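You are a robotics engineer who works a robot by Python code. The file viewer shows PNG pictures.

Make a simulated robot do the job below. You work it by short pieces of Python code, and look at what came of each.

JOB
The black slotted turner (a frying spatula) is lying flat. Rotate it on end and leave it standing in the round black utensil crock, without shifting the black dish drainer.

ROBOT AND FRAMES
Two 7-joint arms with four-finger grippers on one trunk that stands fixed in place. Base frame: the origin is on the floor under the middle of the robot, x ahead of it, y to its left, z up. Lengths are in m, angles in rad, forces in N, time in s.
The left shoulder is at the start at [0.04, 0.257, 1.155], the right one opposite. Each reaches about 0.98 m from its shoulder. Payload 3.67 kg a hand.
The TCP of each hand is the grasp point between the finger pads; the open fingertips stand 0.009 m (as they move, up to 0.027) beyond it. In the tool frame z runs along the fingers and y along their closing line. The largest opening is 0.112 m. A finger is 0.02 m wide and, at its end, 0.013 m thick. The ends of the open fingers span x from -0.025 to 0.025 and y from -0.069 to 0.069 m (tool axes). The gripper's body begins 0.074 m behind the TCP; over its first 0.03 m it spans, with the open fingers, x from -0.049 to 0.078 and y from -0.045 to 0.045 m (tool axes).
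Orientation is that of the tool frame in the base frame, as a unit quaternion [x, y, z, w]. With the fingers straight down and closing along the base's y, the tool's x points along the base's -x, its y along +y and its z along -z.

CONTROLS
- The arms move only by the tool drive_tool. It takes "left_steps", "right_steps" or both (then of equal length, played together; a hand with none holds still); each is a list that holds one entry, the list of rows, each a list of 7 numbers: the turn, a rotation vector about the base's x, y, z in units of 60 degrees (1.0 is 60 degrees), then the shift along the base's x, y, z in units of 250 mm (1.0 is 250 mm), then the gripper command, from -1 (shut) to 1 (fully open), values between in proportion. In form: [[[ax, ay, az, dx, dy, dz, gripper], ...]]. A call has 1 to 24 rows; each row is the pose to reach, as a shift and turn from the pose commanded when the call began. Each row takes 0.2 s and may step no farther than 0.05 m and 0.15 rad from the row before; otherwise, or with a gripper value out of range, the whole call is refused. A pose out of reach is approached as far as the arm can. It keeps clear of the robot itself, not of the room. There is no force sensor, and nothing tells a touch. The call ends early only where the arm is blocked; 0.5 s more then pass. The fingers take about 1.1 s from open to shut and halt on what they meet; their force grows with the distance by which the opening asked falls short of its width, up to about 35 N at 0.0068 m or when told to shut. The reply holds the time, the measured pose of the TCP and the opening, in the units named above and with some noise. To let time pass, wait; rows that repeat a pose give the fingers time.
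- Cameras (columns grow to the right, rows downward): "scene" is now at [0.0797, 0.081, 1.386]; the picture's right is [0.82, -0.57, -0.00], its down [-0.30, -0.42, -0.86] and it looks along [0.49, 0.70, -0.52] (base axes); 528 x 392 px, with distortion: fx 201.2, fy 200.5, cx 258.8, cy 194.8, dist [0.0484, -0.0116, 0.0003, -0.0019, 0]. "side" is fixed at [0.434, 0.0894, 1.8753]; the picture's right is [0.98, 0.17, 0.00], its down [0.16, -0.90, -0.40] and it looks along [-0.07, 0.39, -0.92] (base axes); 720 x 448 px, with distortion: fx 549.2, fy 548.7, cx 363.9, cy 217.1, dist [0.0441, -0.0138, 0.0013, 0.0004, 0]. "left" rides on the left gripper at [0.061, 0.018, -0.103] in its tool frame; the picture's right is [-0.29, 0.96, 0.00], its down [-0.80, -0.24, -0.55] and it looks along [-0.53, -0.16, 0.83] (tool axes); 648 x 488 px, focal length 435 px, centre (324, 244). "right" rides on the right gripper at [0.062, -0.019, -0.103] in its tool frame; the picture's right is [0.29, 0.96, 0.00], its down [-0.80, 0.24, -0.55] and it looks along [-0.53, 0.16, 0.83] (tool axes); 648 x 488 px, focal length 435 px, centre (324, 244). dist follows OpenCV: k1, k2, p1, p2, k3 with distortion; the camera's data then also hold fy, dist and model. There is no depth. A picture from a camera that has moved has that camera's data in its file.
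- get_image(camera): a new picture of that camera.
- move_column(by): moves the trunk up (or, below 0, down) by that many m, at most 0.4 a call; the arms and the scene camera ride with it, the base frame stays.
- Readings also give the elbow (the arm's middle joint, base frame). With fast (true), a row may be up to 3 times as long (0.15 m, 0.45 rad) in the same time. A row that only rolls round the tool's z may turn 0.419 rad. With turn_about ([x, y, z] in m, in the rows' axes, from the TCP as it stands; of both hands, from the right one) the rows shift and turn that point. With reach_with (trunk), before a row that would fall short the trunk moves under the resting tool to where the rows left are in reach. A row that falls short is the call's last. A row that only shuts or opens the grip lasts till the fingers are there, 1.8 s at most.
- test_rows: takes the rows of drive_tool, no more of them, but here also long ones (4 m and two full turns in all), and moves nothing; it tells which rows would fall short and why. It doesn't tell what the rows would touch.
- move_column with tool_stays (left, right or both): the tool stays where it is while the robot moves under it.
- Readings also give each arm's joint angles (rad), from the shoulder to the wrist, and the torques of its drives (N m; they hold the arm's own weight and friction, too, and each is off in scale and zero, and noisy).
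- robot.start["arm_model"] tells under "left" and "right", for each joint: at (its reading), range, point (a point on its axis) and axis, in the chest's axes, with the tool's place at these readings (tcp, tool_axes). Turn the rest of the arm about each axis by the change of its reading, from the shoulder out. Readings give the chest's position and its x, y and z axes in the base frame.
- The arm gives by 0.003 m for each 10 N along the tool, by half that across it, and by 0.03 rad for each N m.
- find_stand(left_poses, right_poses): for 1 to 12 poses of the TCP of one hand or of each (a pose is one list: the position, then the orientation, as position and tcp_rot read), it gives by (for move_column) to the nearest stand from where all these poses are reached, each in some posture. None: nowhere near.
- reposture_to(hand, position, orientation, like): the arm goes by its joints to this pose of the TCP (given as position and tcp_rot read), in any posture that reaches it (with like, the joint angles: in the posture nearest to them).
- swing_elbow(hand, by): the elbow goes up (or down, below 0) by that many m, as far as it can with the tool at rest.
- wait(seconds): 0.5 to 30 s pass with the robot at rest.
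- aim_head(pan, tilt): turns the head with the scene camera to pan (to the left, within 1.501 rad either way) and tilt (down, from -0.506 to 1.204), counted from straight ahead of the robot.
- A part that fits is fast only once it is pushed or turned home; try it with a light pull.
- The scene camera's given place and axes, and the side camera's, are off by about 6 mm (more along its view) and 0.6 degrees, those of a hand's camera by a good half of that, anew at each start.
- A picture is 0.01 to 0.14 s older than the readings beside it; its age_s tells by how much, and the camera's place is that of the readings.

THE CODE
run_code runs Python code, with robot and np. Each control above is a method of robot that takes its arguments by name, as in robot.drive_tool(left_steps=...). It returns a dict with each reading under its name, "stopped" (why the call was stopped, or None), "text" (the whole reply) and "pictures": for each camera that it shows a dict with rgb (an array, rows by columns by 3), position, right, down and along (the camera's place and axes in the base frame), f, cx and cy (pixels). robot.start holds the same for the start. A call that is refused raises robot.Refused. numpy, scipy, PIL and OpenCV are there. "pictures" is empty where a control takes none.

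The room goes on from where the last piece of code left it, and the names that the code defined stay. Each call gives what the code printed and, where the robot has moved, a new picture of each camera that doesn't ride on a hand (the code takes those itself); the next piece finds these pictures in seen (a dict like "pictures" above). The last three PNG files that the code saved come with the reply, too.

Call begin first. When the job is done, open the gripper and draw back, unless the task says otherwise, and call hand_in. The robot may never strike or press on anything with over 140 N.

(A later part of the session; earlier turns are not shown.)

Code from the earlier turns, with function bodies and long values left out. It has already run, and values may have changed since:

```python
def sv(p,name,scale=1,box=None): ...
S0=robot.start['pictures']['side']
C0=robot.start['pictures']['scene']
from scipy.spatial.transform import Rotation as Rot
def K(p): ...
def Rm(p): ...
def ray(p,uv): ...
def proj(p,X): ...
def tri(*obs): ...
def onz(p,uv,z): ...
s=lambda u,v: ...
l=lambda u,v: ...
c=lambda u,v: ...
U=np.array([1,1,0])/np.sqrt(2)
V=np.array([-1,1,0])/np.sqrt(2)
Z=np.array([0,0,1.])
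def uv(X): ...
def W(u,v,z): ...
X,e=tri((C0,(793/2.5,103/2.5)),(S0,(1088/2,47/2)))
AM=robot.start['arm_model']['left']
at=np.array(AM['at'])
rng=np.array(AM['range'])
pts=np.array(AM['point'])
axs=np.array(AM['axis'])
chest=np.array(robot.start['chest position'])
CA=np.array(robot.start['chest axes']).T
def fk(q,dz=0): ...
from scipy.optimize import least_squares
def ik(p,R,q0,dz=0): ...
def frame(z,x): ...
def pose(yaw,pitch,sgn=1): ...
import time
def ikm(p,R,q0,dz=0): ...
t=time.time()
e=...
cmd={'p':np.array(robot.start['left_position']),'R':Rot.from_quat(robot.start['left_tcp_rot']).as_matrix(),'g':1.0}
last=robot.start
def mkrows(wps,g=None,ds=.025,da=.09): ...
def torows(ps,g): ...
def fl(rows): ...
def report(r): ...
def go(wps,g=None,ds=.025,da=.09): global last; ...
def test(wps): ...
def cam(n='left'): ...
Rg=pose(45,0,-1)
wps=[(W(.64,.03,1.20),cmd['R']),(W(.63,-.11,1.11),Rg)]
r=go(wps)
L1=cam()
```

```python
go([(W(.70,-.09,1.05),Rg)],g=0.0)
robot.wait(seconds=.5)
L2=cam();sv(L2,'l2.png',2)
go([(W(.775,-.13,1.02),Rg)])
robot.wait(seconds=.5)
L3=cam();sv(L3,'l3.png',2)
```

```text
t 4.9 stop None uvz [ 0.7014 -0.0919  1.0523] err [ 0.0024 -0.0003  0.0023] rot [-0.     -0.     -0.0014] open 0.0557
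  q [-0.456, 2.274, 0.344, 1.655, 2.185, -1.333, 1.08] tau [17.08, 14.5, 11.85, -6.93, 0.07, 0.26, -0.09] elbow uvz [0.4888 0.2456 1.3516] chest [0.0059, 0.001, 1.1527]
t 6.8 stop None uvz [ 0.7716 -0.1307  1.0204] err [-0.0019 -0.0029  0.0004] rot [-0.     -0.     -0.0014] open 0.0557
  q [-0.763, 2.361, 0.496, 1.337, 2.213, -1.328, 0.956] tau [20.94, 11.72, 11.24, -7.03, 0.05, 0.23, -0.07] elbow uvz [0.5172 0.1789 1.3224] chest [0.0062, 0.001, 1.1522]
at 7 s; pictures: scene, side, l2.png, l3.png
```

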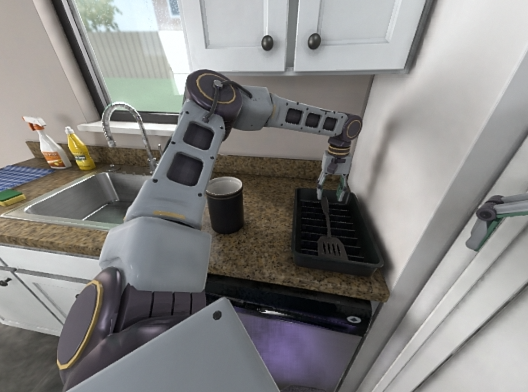

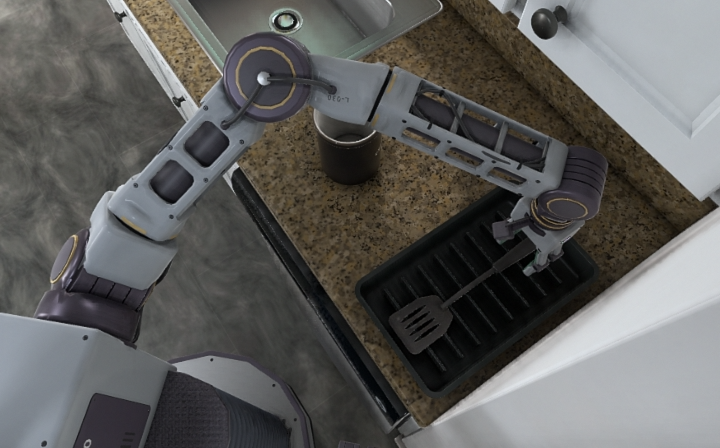

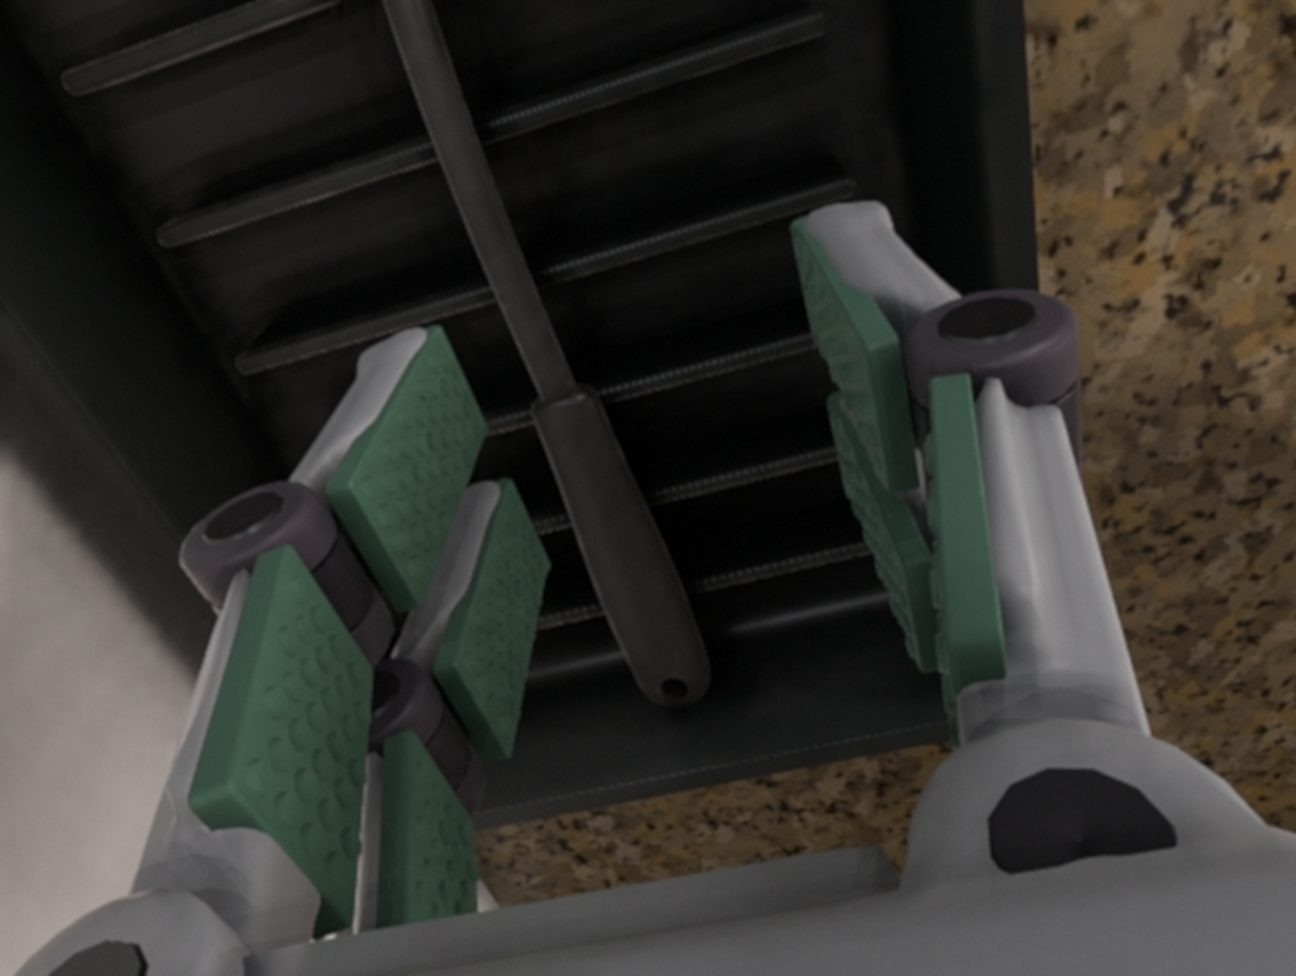

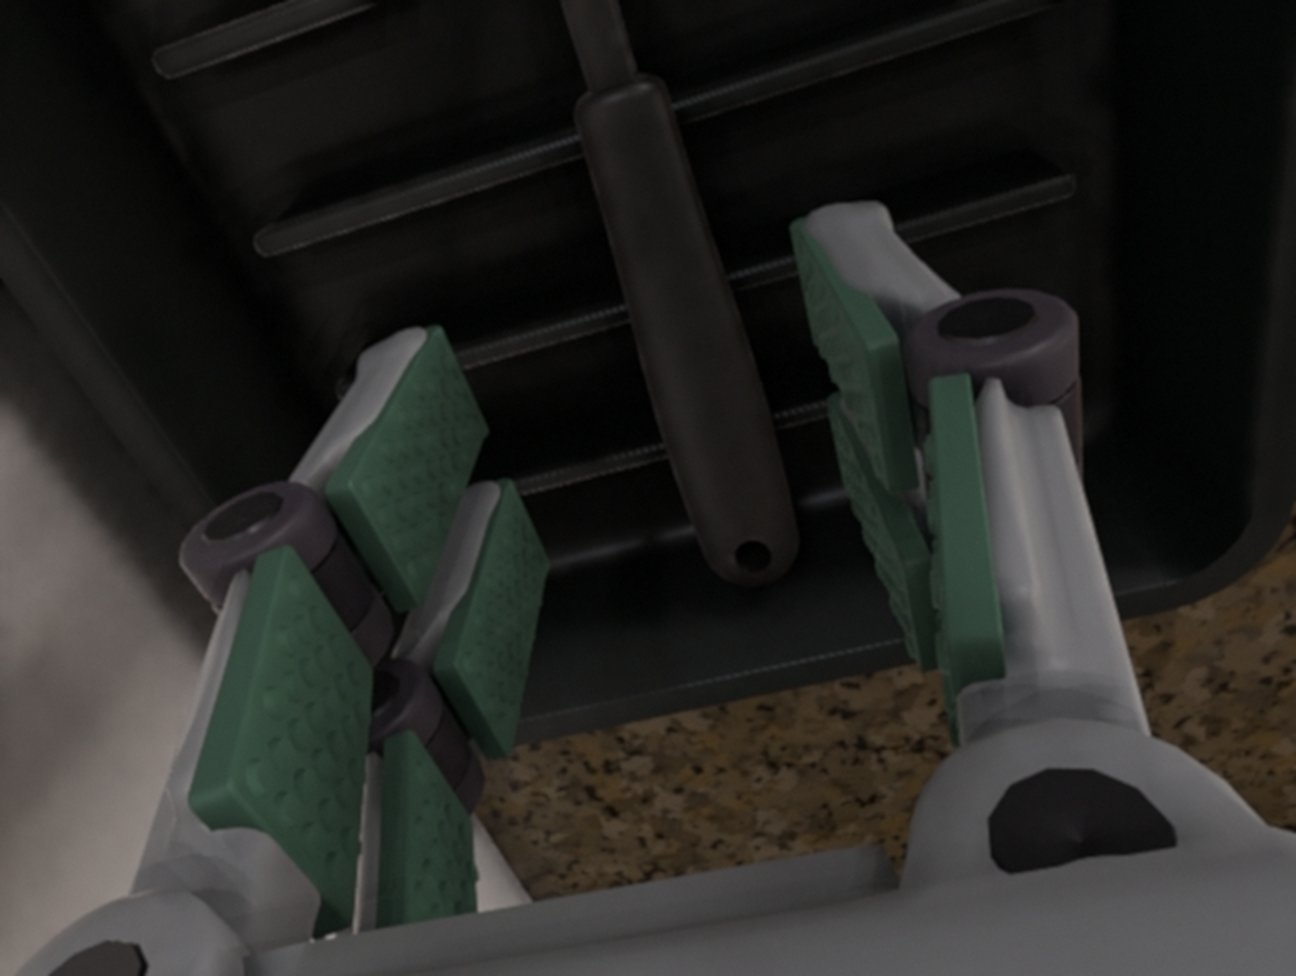

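```python
h=lambda P,u,v:(P,(u/2-.25,v/2-.25))
def T(n,*o):
    X,e=tri(*o);print(n,uv(X),e);return X
T('hole',h(L1,760,690),h(L2,674,688),h(L3,752,555))
T('hole+L0',h(L1,760,690),h(L2,674,688),h(L3,752,555),l(564,397))
T('hstart',h(L1,696,481),h(L2,566,400),h(L3,620,92))
T('hstart+L0',h(L1,696,481),h(L2,566,400),h(L3,620,92),l(428,335))
T('rib5 R end',h(L1,455,452),h(L2,242,364),h(L3,162,65))
T('rib6 R end',h(L1,493,528),h(L3,262,243))
T('rib7 L end',h(L1,930,505),h(L3,1070,182))
T('rib4 R',h(L1,411,363),h(L2,164,237))
T('rib4 L',h(L1,890,229),h(L2,820,22))
T('rib5 L',h(L1,906,331),h(L2,850,187))
T('neck',h(L1,591,152),l(264,253))
# fingertip corners: on plane y=+-0.028 in tool frame
p=np.array(last['left_position']);R=Rot.from_quat(last['left_tcp_rot']).as_matrix()
for px,y in [((441,327),-.028),((488,432),-.028),((512,480),-.028),((551,567),-.028),((791,224),.028),((829,400),.028)]:
    o,d=ray(*h(L3,*px));o=R.T@(o-p);d=R.T@d;print(px,o+d*(y-o[1])/d[1])
for px in [(578,110),(668,90),(640,360),(745,340),(700,540),(797,520)]:
    print(px,uv(onz(*h(L3,*px),.948)))
```

```text
hole [ 0.8411 -0.1248  0.9586] [0.0005 0.001  0.0011]
hole+L0 [ 0.8405 -0.125   0.96  ] [0.0002 0.0015 0.0012 0.0019]
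hstart [ 0.7361 -0.1239  0.9545] [0.0003 0.0012 0.001 ]
hstart+L0 [ 0.7348 -0.124   0.9593] [0.0013 0.0024 0.0004 0.0029]
rib5 R end [ 0.7084 -0.2079  0.9383] [0.0006 0.0005 0.0001]
rib6 R end [ 0.7439 -0.2072  0.94  ] [0.0004 0.0004]
rib7 L end [ 0.7794 -0.0441  0.9426] [0.0006 0.0006]
rib4 R [ 0.6727 -0.2104  0.9334] [0.0001 0.0001]
rib4 L [ 0.6725 -0.0421  0.9372] [0.0003 0.0003]
rib5 L [ 0.7111 -0.041   0.933 ] [0.0003 0.0003]
neck [ 0.6214 -0.1252  0.9512] [0.0014 0.0014]
(441, 327) [ 0.0179 -0.028   0.0256]
(488, 432) [-0.0013 -0.028   0.0249]
(512, 480) [-0.0117 -0.028   0.0257]
(551, 567) [-0.0314 -0.028   0.0251]
(791, 224) [0.0142 0.028  0.0369]
(829, 400) [-0.0169  0.028   0.0341]
(578, 110) [ 0.7372 -0.1336  0.948 ]
(668, 90) [ 0.7387 -0.1167  0.948 ]
(640, 360) [ 0.7889 -0.1375  0.948 ]
(745, 340) [ 0.791  -0.1146  0.948 ]
(700, 540) [ 0.8401 -0.1376  0.948 ]
(797, 520) [ 0.8411 -0.1133  0.948 ]
at 7 s; pictures: none, as the robot has not moved
```

```python
go([(W(.773,-.1255,0.99),Rg)],g=-0.15,ds=.012)
last=robot.wait(seconds=.5);report(last)
L4=cam();sv(L4,'l4.png',2)
```

```text
t 8.4 stop None uvz [ 0.7738 -0.1269  0.9905] err [ 0.0016 -0.0005  0.0005] rot [-0.0008  0.0018 -0.0014] open 0.0477
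  q [-0.796, 2.347, 0.485, 1.354, 2.197, -1.278, 0.96] tau [21.03, 11.35, 11.42, -6.9, 0.1, 0.13, -0.06] elbow uvz [0.5231 0.1793 1.3111] chest [0.0068, 0.0016, 1.1525]
t 8.9 stop None uvz [ 0.7736 -0.1269  0.9909] err [ 0.0015 -0.0006  0.0009] rot [-0.     -0.     -0.0014] open 0.0477
  q [-0.796, 2.346, 0.485, 1.354, 2.197, -1.279, 0.96] tau [20.76, 12.08, 11.42, -7.3, 0.17, 0.14, -0.11] elbow uvz [0.5231 0.1793 1.3111] chest [0.0067, 0.0015, 1.1525]
at 9 s; pictures: scene, side, l4.png
```

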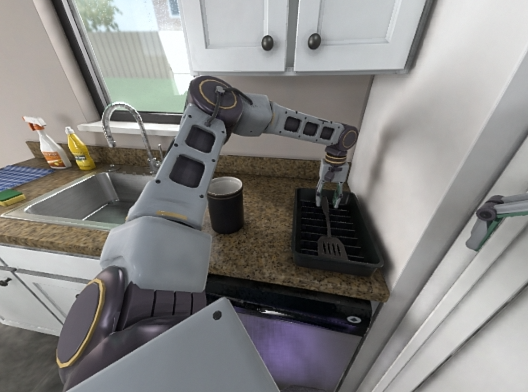

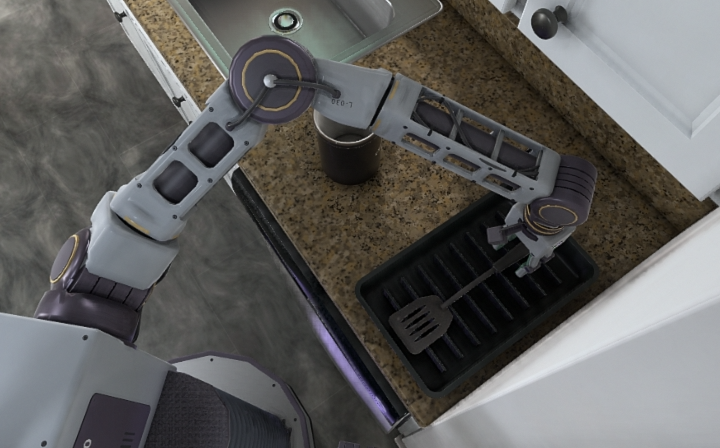

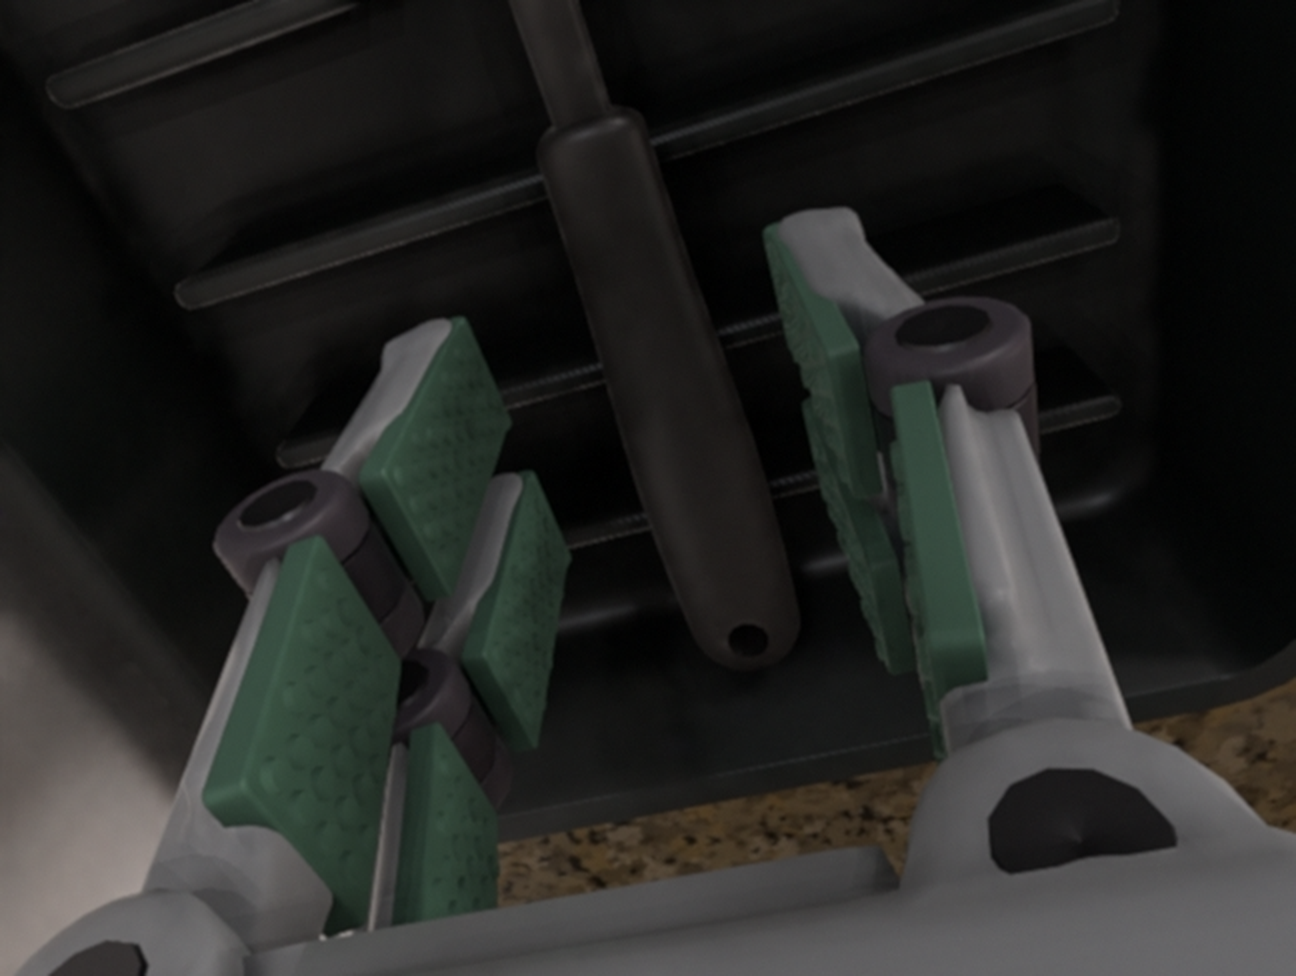

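```python
T('hole',h(L1,760,690),h(L2,674,688),h(L3,752,555),h(L4,748,640))
T('hstart',h(L1,696,481),h(L2,566,400),h(L3,620,92),h(L4,590,126))
T('rib6 R end',h(L1,493,528),h(L3,262,243),h(L4,184,295))
T('rib7 L end',h(L1,930,505),h(L3,1070,182),h(L4,1113,228))
T('rib8 L end',h(L1,941,576),h(L4,1115,405))
T('rib7 R end',h(L1,528,598),h(L4,285,455))
go([(W(.773,-.1245,0.968),Rg)],ds=.006)
last=robot.wait(seconds=.5);report(last)
L5=cam();sv(L5,'l5.png',2)
```

```text
hole [ 0.8408 -0.1246  0.9587] [0.0007 0.001  0.001  0.0005]
hstart [ 0.7356 -0.1237  0.9553] [0.0004 0.0012 0.001  0.0004]
rib6 R end [ 0.7441 -0.2073  0.9393] [0.0006 0.0002 0.0005]
rib7 L end [ 0.7791 -0.0441  0.9431] [0.0005 0.0007 0.0003]
rib8 L end [ 0.8151 -0.0436  0.9434] [0.0002 0.0002]
rib7 R end [ 0.7801 -0.2064  0.9408] [0.0008 0.0008]
t 10.1 stop None uvz [ 0.7736 -0.1256  0.9705] err [ 0.0012 -0.0004  0.0025] rot [-0.0008  0.0018 -0.0014] open 0.0477
  q [-0.822, 2.339, 0.48, 1.368, 2.187, -1.243, 0.965] tau [21.36, 10.9, 11.39, -6.72, 0.12, 0.13, -0.1] elbow uvz [0.5268 0.179  1.3066] chest [0.0067, 0.0015, 1.1525]
t 10.6 stop None uvz [ 0.7736 -0.1256  0.9708] err [ 0.0012 -0.0004  0.0028] rot [-0.     -0.     -0.0014] open 0.0477
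  q [-0.822, 2.339, 0.48, 1.368, 2.187, -1.243, 0.965] tau [21.05, 11.51, 11.43, -7.16, 0.15, 0.11, -0.12] elbow uvz [0.5268 0.179  1.3066] chest [0.0067, 0.0015, 1.1525]
at 11 s; pictures: scene, side, l5.png
```

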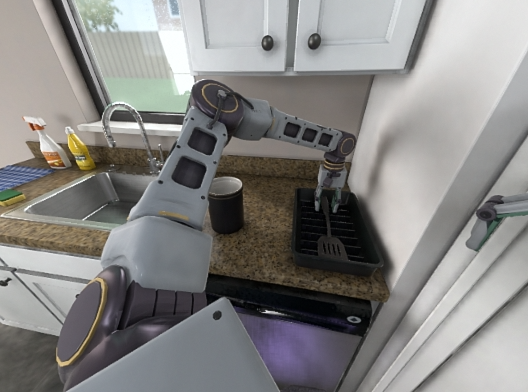

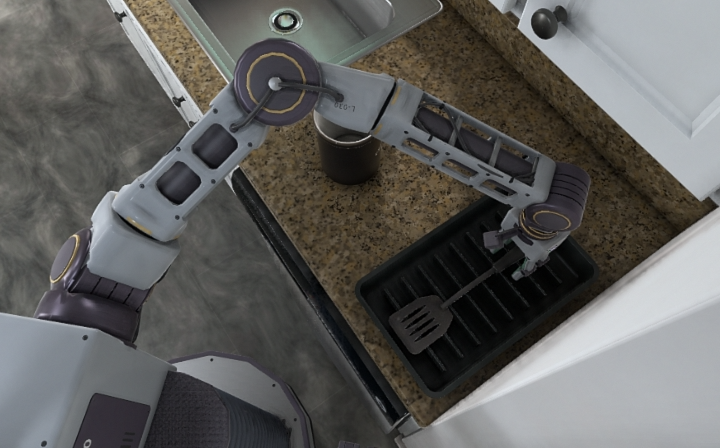

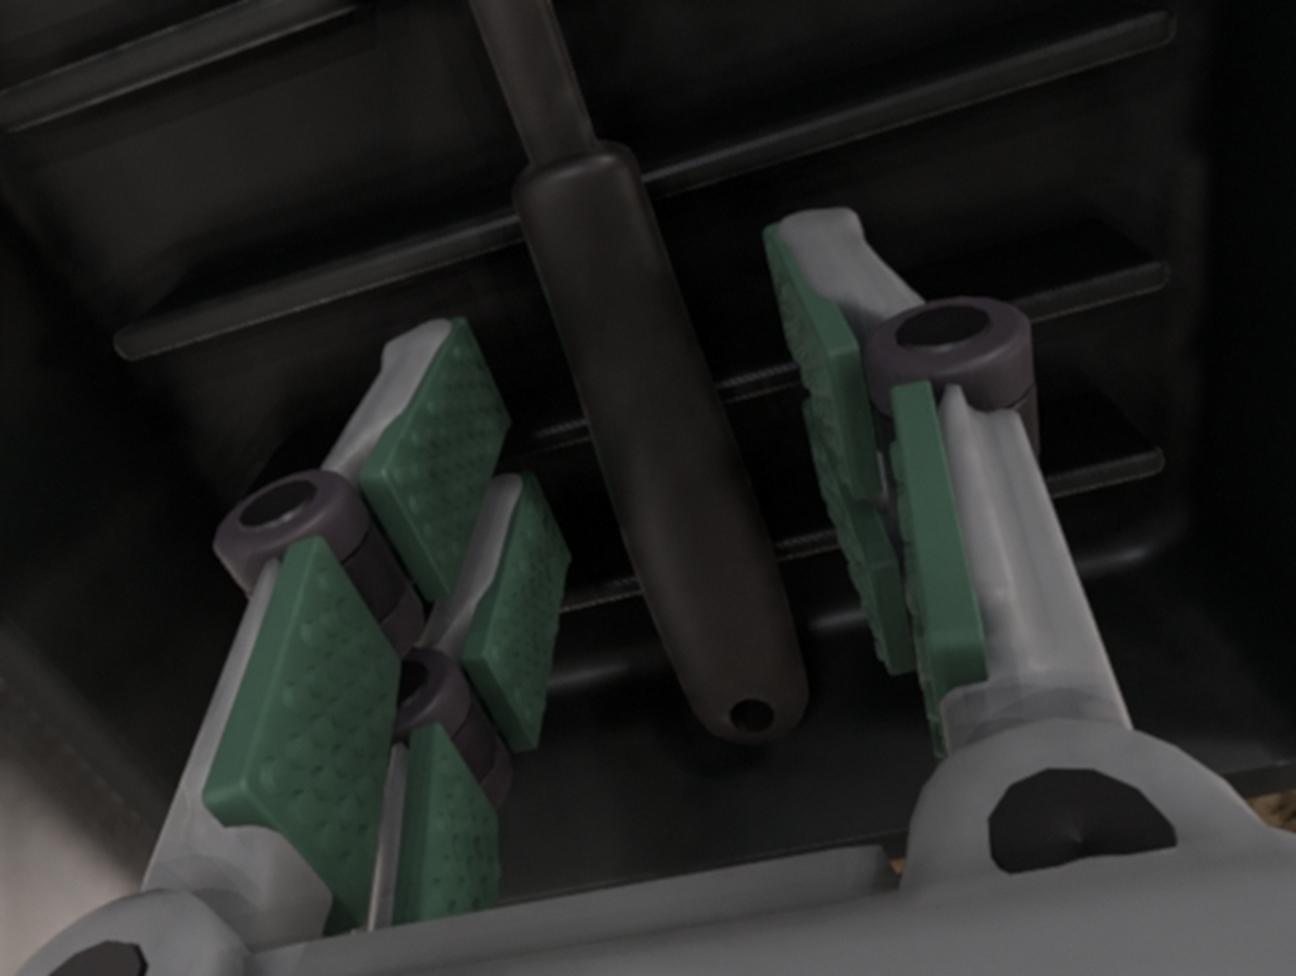

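```python
go([(W(.773,-.1245,0.9655),Rg)],ds=.006)
last=robot.wait(seconds=.5);report(last)
def grip(gs):
    global last
    last=robot.drive_tool(left_steps=fl([[0,0,0,0,0,0,g] for g in gs]));cmd['g']=gs[-1];report(last)
grip([-.3,-.45,-.55,-.65,-.8,-1,-1])
L6=cam();sv(L6,'l6.png',2)
```

```text
t 11.0 stop None uvz [ 0.7726 -0.1264  0.9673] err [ 0.0011 -0.0017  0.0018] rot [-0.0008  0.0018 -0.0014] open 0.0477
  q [-0.827, 2.34, 0.48, 1.368, 2.185, -1.237, 0.967] tau [20.99, 12.07, 11.23, -6.82, 0.1, 0.23, -0.08] elbow uvz [0.5295 0.1778 1.3087] chest [0.0067, 0.0015, 1.1525]
t 11.5 stop None uvz [ 0.7725 -0.1265  0.9675] err [ 0.0011 -0.0018  0.002 ] rot [-0.     -0.     -0.0014] open 0.0477
  q [-0.827, 2.34, 0.48, 1.368, 2.185, -1.237, 0.967] tau [20.83, 11.4, 11.48, -7.28, 0.17, 0.16, -0.15] elbow uvz [0.5295 0.1778 1.3087] chest [0.0067, 0.0015, 1.1525]
t 14.1 stop None uvz [ 0.7727 -0.1262  0.9673] err [ 0.001  -0.0015  0.0018] rot [-0.0008  0.0018 -0.0014] open 0.0239
  q [-0.827, 2.34, 0.482, 1.368, 2.185, -1.237, 0.967] tau [20.41, 11.59, 11.48, -7.31, 0.31, -0.07, -0.15] elbow uvz [0.5251 0.1816 1.3033] chest [0.0066, 0.0014, 1.1525]
at 14 s; pictures: scene, side, l6.png
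```

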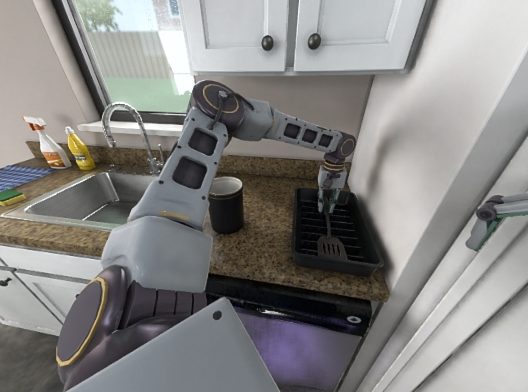

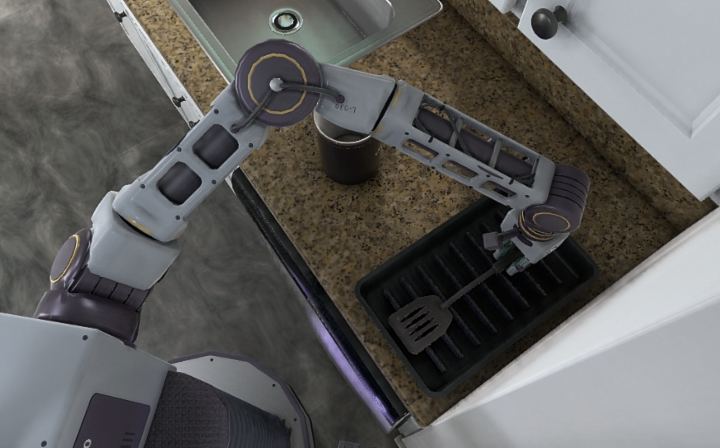

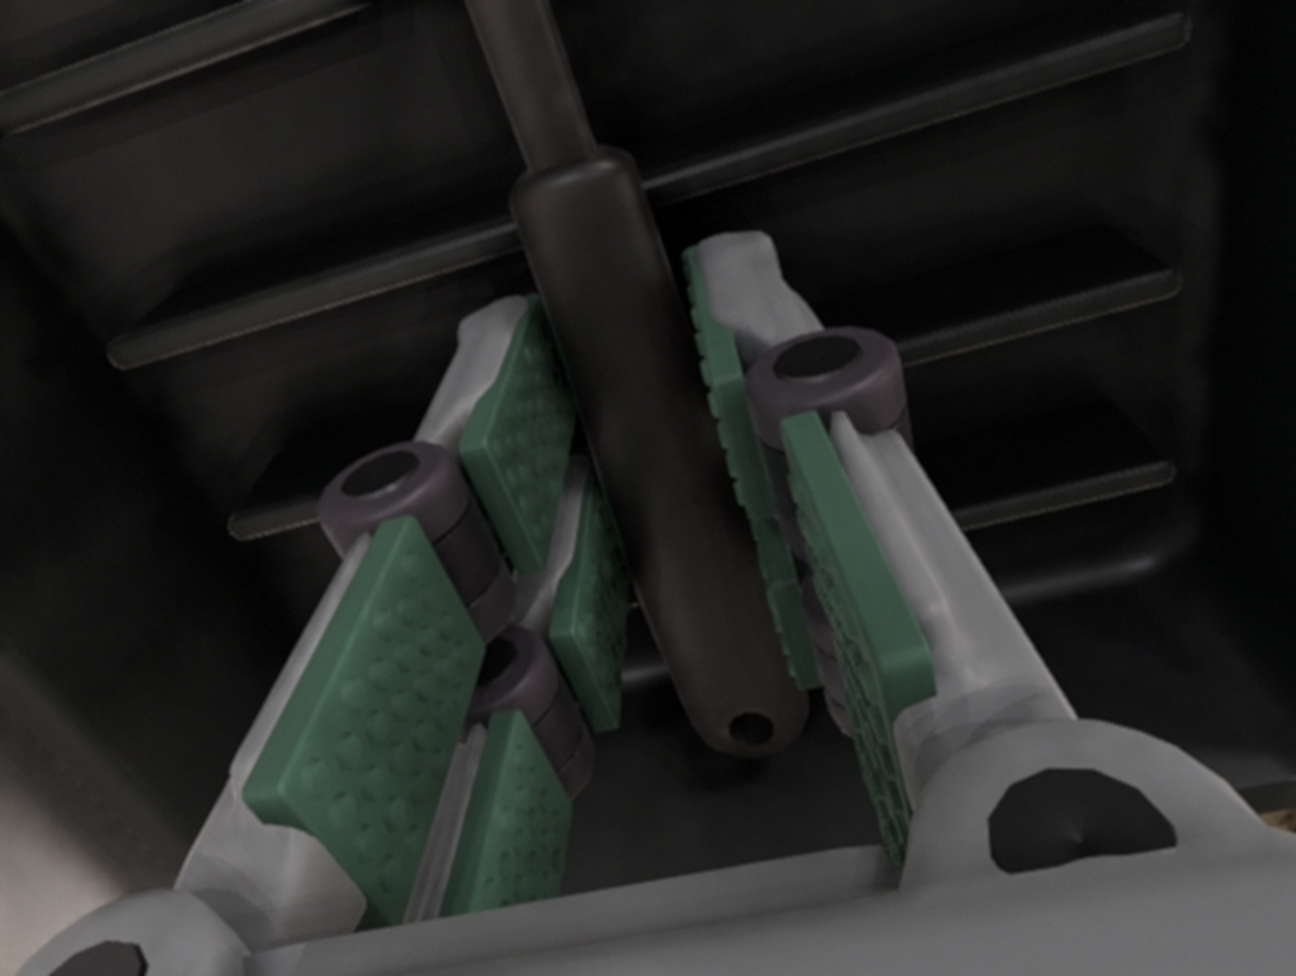

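```python
go([(W(.773,-.1245,1.0),Rg)],ds=.006)
La=cam()
go([(W(.773,-.1245,1.05),Rg)],ds=.012)
L7=cam();sv(L7,'l7.png',2)
```

```text
t 15.8 stop None uvz [ 0.7735 -0.1248  1.0009] err [0.0006 0.0001 0.0009] rot [-0.0008  0.0018 -0.0014] open 0.0239
  q [-0.78, 2.34, 0.49, 1.358, 2.194, -1.299, 0.962] tau [20.63, 12.81, 12.01, -7.75, 0.25, 0.12, -0.13] elbow uvz [0.5226 0.1824 1.316 ] chest [0.0067, 0.0015, 1.1525]
t 17.3 stop None uvz [ 0.7729 -0.1266  1.0519] err [ 0.0014 -0.0016  0.0019] rot [-0.0008  0.0018 -0.0014] open 0.0239
  q [-0.724, 2.354, 0.511, 1.321, 2.213, -1.391, 0.948] tau [21.08, 12.13, 11.44, -7.8, 0.09, 0.18, -0.09] elbow uvz [0.5153 0.1831 1.3312] chest [0.0067, 0.0014, 1.1525]
at 17 s; pictures: scene, side, l7.png
```

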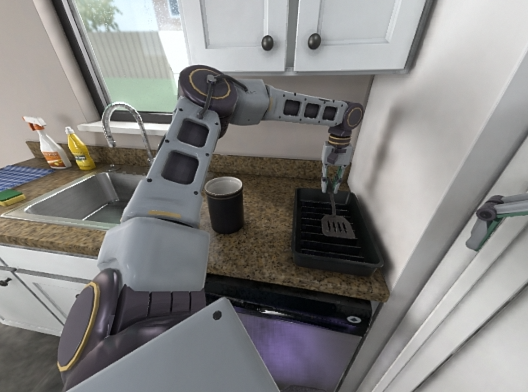

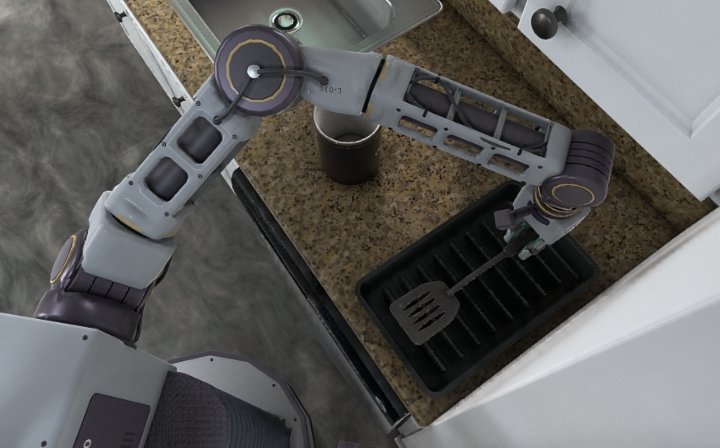

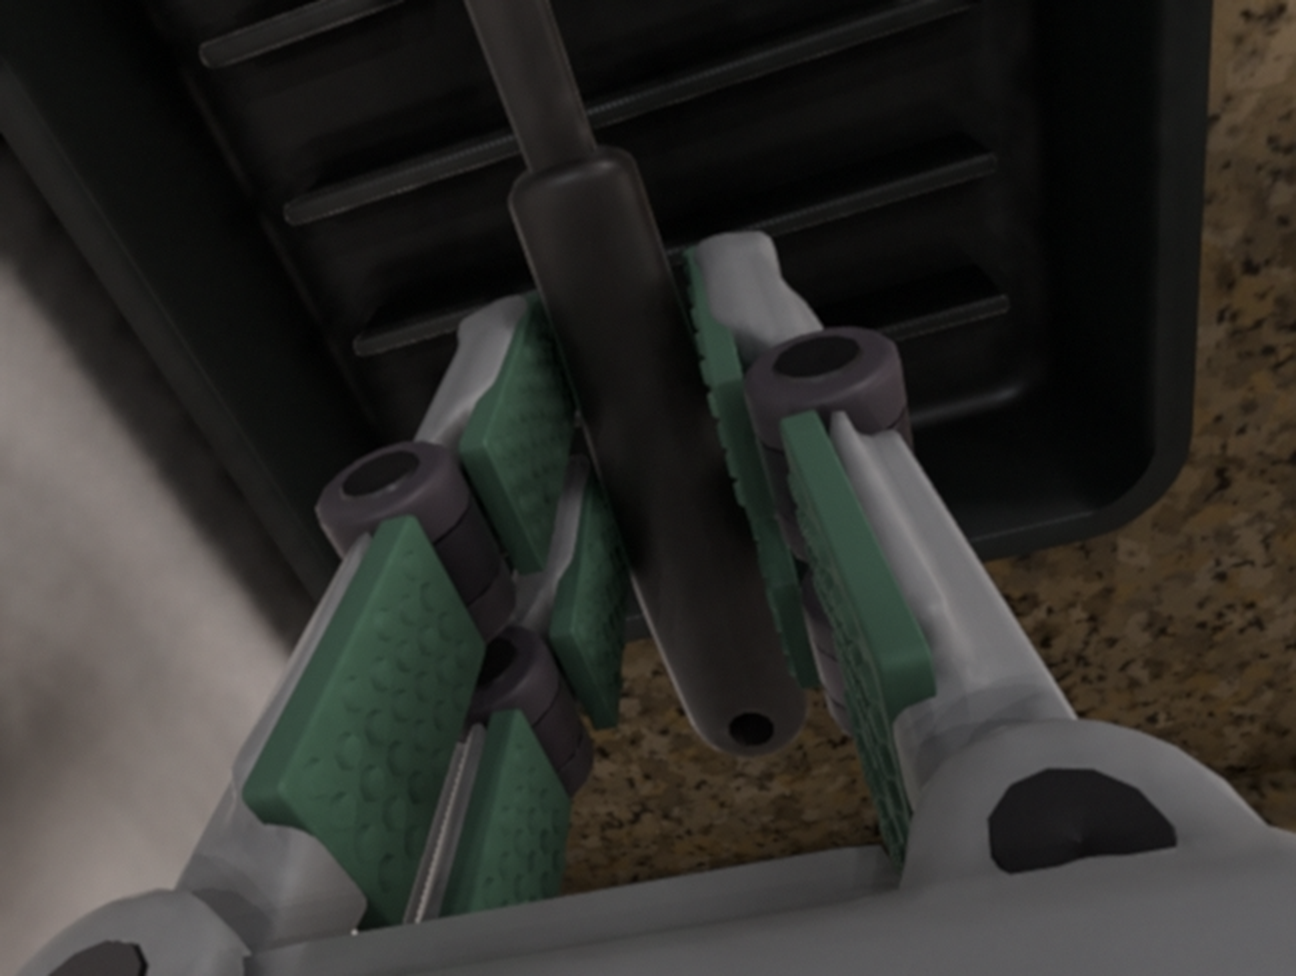

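```python
CR=np.array([.3136,.6167,1.0747])
S7=seen['side'];C7=seen['scene']
TUR=np.array([[x,y,.02] for x in np.linspace(-.08,.245,14) for y in ([-.04,0,.04] if x>.14 else [0])])
def segd(P,a,b):
    t=np.clip((P-a)@(b-a)/((b-a)@(b-a)),0,1);return np.linalg.norm(P-a-t[:,None]*(b-a),axis=1).min()
path=[(W(.66,-.11,1.10),pose(45,0,-1)),(W(.63,0.0,1.22),pose(32,25,-1)),(W(.64,.12,1.33),pose(8,55,-1)),(W(.645,.2,1.37),pose(-20,85,-1))]
ps,_=mkrows(path)
q=np.array(last['left_joint angles'])
for i,(p,R) in enumerate(ps):
    if i%3 and i!=len(ps)-1: continue
    q,e,m=ikm(p,R,q);_,_,P=fk(q);Tw=p+TUR@R.T
    dc=np.hypot(np.maximum(np.linalg.norm(Tw[:,:2]-CR[:2],axis=1)-.06,0),np.maximum(Tw[:,2]-CR[2],0)).min()
    print(i,q.round(2),round(m,2),'elb',uv(P[3]).round(2),'wr',uv(P[5]).round(2),'tip',uv(Tw[-2]).round(2),'d upper/fore/crock',round(segd(Tw,P[1],P[3]),2),round(segd(Tw,P[3],P[5]),2),round(dc,2))
test(path)
o,d=ray(*s(205,222))
for z in [.91,.92,.93,.94]:
    X=o+d*(z-o[2])/d[2];print(z,X-CR,np.linalg.norm((X-CR)[:2]))
sv(S0,'s.png',8,(300,75,400,195))
```

```text
0 [-0.76  2.26  0.66  1.39  2.09 -1.46  1.03] 0.31 elb [0.52 0.21 1.31] wr [ 0.75 -0.12  1.28] tip [ 0.51 -0.12  1.04] d upper/fore/crock 0.35 0.24 0.24
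3 [-0.59  2.19  0.64  1.63  2.07 -1.5   1.18] 0.38 elb [0.51 0.25 1.32] wr [ 0.68 -0.11  1.31] tip [ 0.44 -0.11  1.07] d upper/fore/crock 0.32 0.24 0.25
6 [-0.3   2.12  0.5   1.82  2.   -1.52  1.2 ] 0.44 elb [0.48 0.3  1.34] wr [ 0.62 -0.07  1.35] tip [ 0.41 -0.06  1.08] d upper/fore/crock 0.28 0.24 0.23
9 [ 0.09  2.11  0.27  1.98  1.93 -1.5   1.11] 0.46 elb [0.43 0.35 1.34] wr [ 0.57 -0.02  1.4 ] tip [0.41 0.   1.09] d upper/fore/crock 0.24 0.24 0.18
12 [ 0.49  2.1   0.02  2.09  1.86 -1.48  0.96] 0.42 elb [0.39 0.41 1.33] wr [0.53 0.05 1.43] tip [0.43 0.07 1.1 ] d upper/fore/crock 0.24 0.24 0.14
15 [ 0.94  2.06 -0.28  2.15  1.8  -1.42  0.72] 0.36 elb [0.35 0.45 1.27] wr [0.51 0.12 1.44] tip [0.47 0.13 1.1 ] d upper/fore/crock 0.26 0.24 0.1
18 [ 1.39  2.05 -0.57  2.15  1.78 -1.38  0.45] 0.37 elb [0.34 0.48 1.21] wr [0.5  0.2  1.45] tip [0.52 0.18 1.11] d upper/fore/crock 0.28 0.24 0.06
21 [ 1.87  2.04 -0.91  2.11  1.82 -1.34  0.19] 0.4 elb [0.34 0.48 1.13] wr [0.5  0.28 1.44] tip [0.57 0.2  1.11] d upper/fore/crock 0.3 0.24 0.04
24 [ 2.17  2.09 -1.14  2.04  1.96 -1.27 -0.08] 0.47 elb [0.34 0.47 1.08] wr [0.52 0.34 1.42] tip [0.61 0.21 1.11] d upper/fore/crock 0.33 0.24 0.04
27 [ 2.33  2.13 -1.27  1.93  2.18 -1.24 -0.37] 0.43 elb [0.34 0.46 1.05] wr [0.55 0.4  1.39] tip [0.64 0.2  1.12] d upper/fore/crock 0.35 0.24 0.05
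every row is in reach
0.91 [-0.0154  0.06   -0.1647] 0.06198412989144701
0.92 [-0.014   0.054  -0.1547] 0.055741105253710135
0.93 [-0.0126  0.0479 -0.1447] 0.049498592347260444
0.94 [-0.0112  0.0418 -0.1347] 0.043256812720830554
at 17 s; pictures: scene, side, s.png
```

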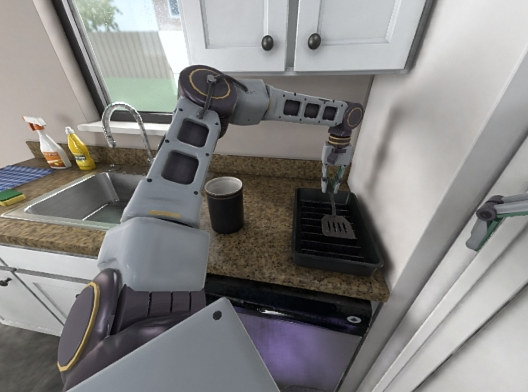

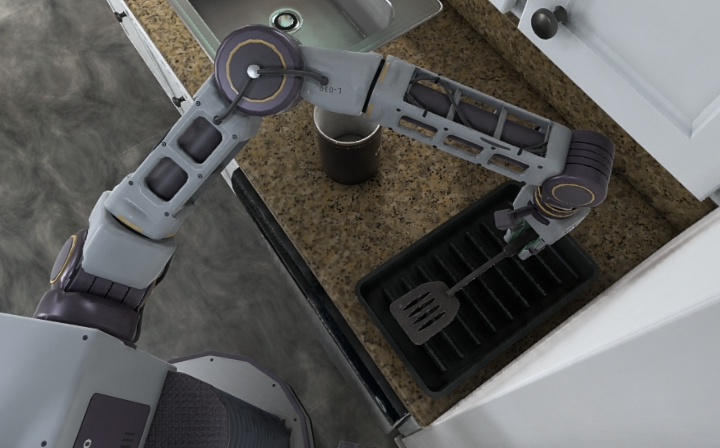

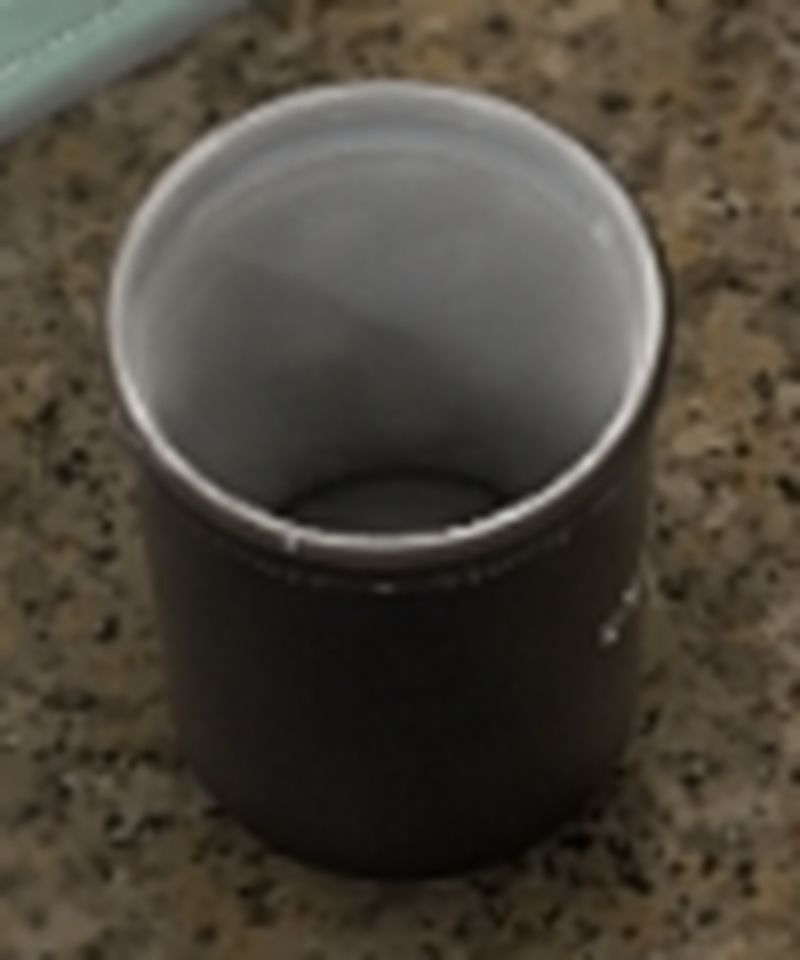

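```python
path=[(W(.66,-.11,1.10),pose(45,0,-1)),(W(.63,0.0,1.23),pose(32,25,-1)),(W(.635,.12,1.35),pose(8,55,-1)),(W(.645,.2,1.385),pose(-20,85,-1))]
test(path+[(W(.65,.21,1.25),pose(-20,88,-1)),(W(.67,.19,1.16),pose(-20,70,-1))])
go(path[:2],ds=.02,da=.07)
L8=cam();sv(L8,'l8.png',1.5)
```

```text
every row is in reach
t 20.9 stop None uvz [ 0.6273 -0.0006  1.2329] err [-0.0015 -0.0024  0.0029] rot [0.0023 0.0071 0.0027] open 0.0239
  q [0.278, 1.986, 0.284, 2.049, 1.82, -1.649, 1.059] tau [7.94, 18.33, 12.48, -7.29, -0.42, 0.66, -0.06] elbow uvz [0.4241 0.385  1.3066] chest [0.0048, 0.0019, 1.1533]
at 21 s; pictures: scene, side, l8.png
```

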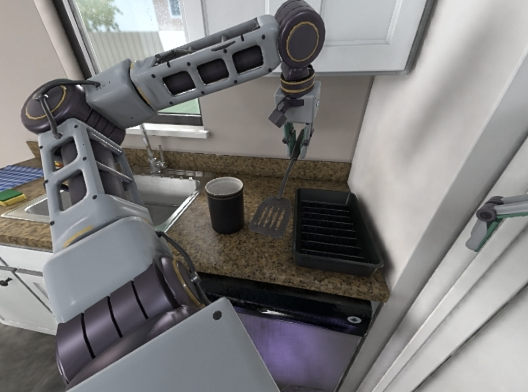

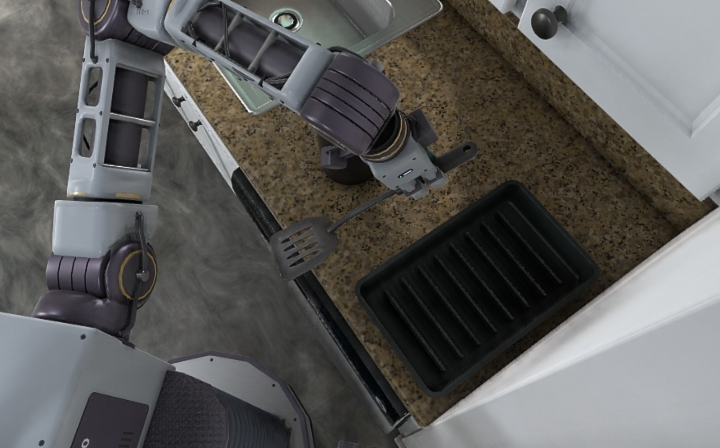

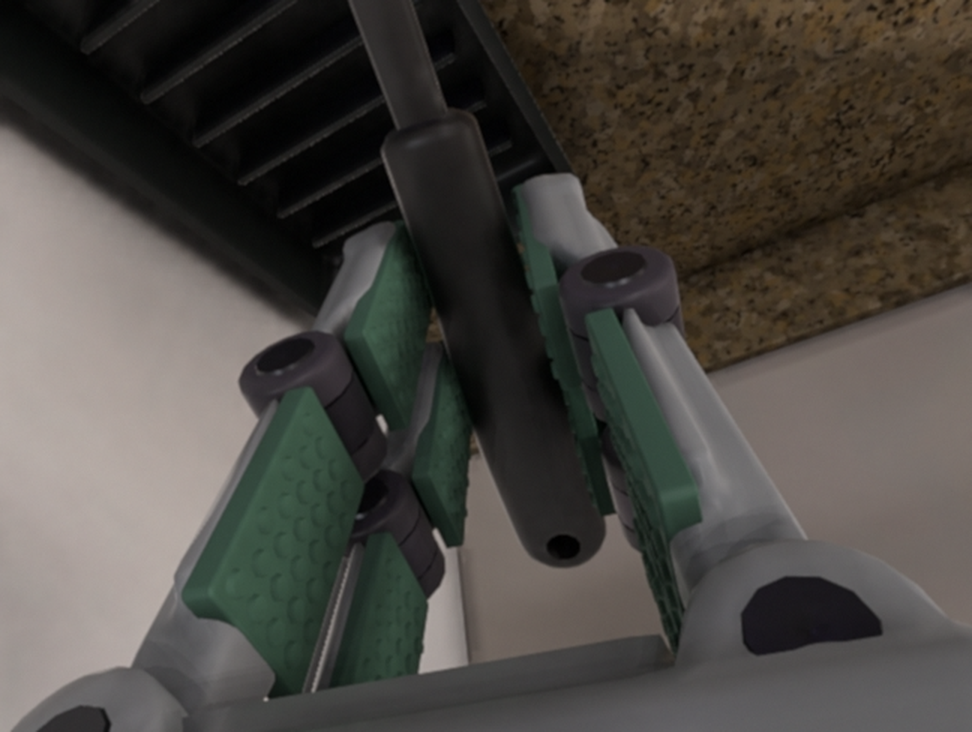

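```python
go(path[2:3],ds=.02,da=.07)
go(path[3:4],ds=.02,da=.07)
last=robot.wait(seconds=.5)
S9=cam('side');C9=cam('scene')
sv(S9,'s9.png',4,(240,0,480,220));sv(C9,'c9.png',5,(140,50,320,250))
```

```text
t 23.6 stop None uvz [0.6355 0.1193 1.35  ] err [ 0.0008 -0.0002  0.    ] rot [-0.      0.0057  0.0027] open 0.0239
  q [0.456, 1.307, 0.819, 2.096, 1.395, -1.986, 0.384] tau [5.73, 20.98, 6.25, -0.91, -0.35, 1.7, -0.15] elbow uvz [0.4908 0.3615 1.1042] chest [0.004, 0.0027, 1.1549]
t 26.3 stop None uvz [0.6444 0.1996 1.3864] err [-0.0002 -0.0007  0.0014] rot [-0.0044 -0.0032  0.0021] open 0.0239
  q [0.482, 1.014, 1.148, 1.916, 1.67, -1.785, -0.134] tau [4.59, 25.24, 1.67, 3.94, 0.33, 2.23, -0.12] elbow uvz [0.4929 0.3119 1.0198] chest [0.0047, 0.0023, 1.1552]
at 27 s; pictures: scene, side, s9.png, c9.png
```

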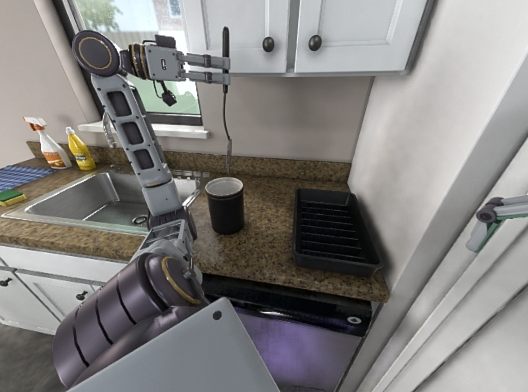

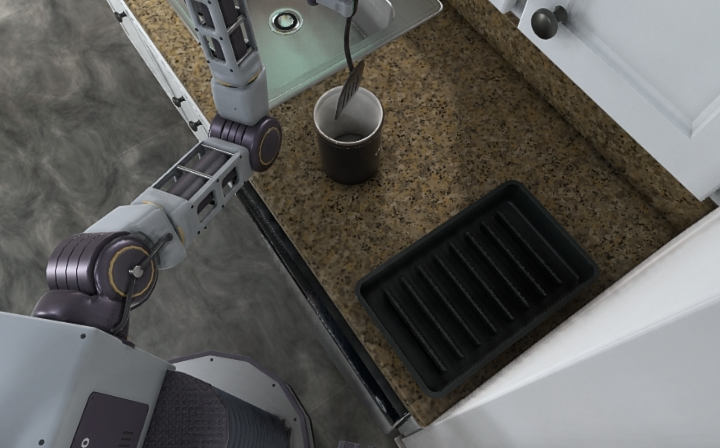

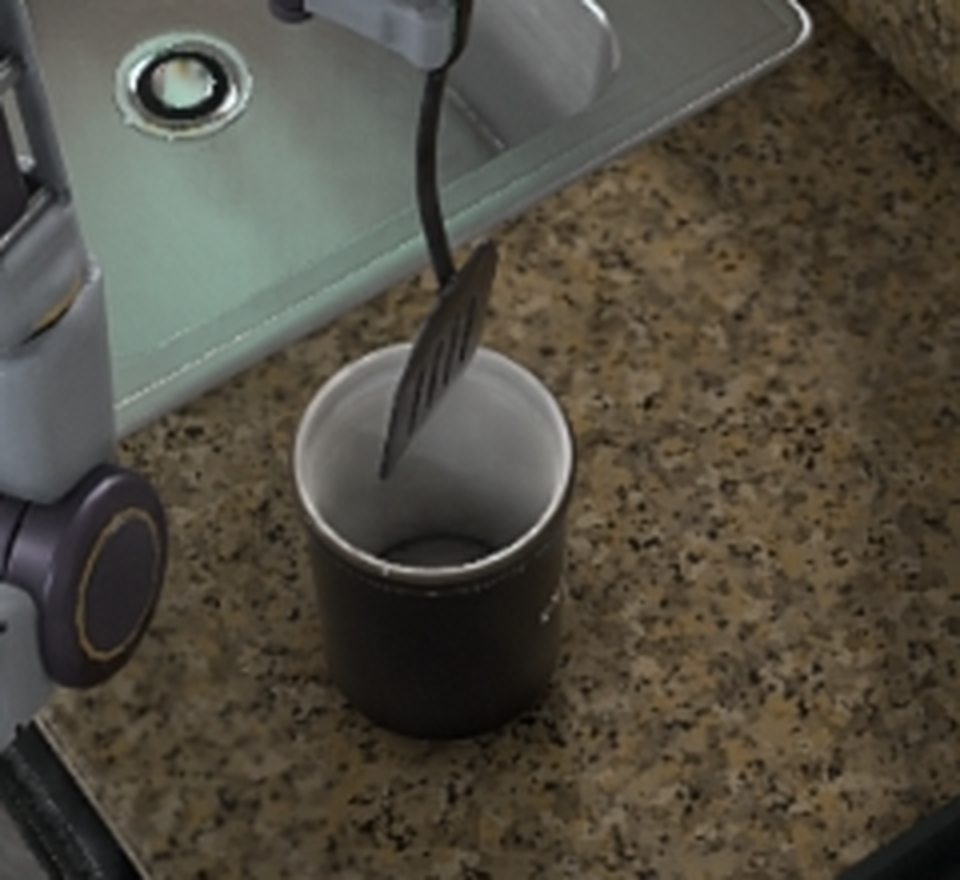

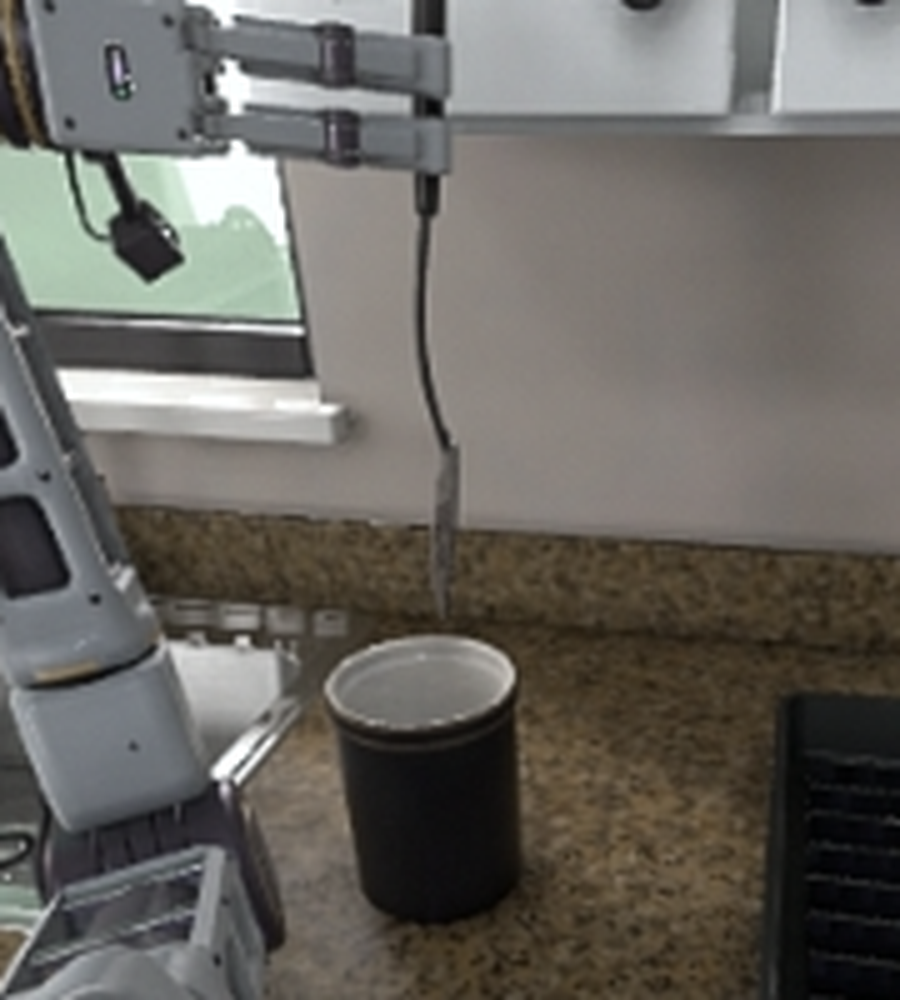

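```python
last=robot.swing_elbow(hand='left',by=0.06);report(last)
last=robot.move_column(by=0.17,tool_stays='left');report(last);print(last['text'])
```

```text
t 31.3 stop None uvz [0.6446 0.1994 1.3862] err [ 0.0001 -0.0007  0.0012] rot [-0.0034  0.0024  0.0022] open 0.0239
  q [-0.96, 1.023, 1.991, 1.911, 2.238, -1.199, -0.365] tau [-1.33, 16.05, 10.31, 0.64, 0.66, 2.13, -0.07] elbow uvz [0.3345 0.474  1.0752] chest [0.0036, 0.0046, 1.154]
t 34.4 stop None uvz [0.6441 0.1982 1.3853] err [ 0.0006 -0.0019  0.0003] rot [-0.0039 -0.0004  0.0022] open 0.0239
  q [-0.86, 0.656, 1.627, 2.122, 2.267, -1.094, -0.688] tau [-4.22, 16.61, 11.76, 3.67, 1.23, 1.83, -0.07] elbow uvz [0.2404 0.4612 1.1562] chest [0.0036, 0.0025, 1.3225]
clock: 34.4
left_position: [0.3153, 0.5956, 1.3853]
left_tcp_rot: [0.126, 0.726, -0.118, 0.666]
left_opening: 0.0239
left_joint angles: [-0.86, 0.656, 1.627, 2.122, 2.267, -1.094, -0.688]
left_joint torques: [-4.22, 16.61, 11.76, 3.67, 1.23, 1.83, -0.07]
left_elbow: [-0.1561, 0.4961, 1.1562]
right_position: [0.4289, 0.0255, 1.3689]
right_tcp_rot: [0.0, 1.0, -0.001, -0.001]
right_opening: 0.112
right_joint angles: [1.854, 0.319, -1.218, 1.693, -1.225, 1.96, -1.651]
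right_joint torques: [19.64, 2.05, 11.61, -4.64, 0.06, 0.09, -0.14]
right_elbow: [0.3682, -0.34, 1.4277]
trunk travel left (down, up): [-0.445, 0.069]
chest position: [0.0036, 0.0025, 1.3225]
chest axes: [[1.0, 0.0, -0.0025], [0.0, 1.0, -0.0022], [0.0025, 0.0022, 1.0]]
head pan, tilt: [0.965, 0.538]
at 34 s; pictures: scene, side
```

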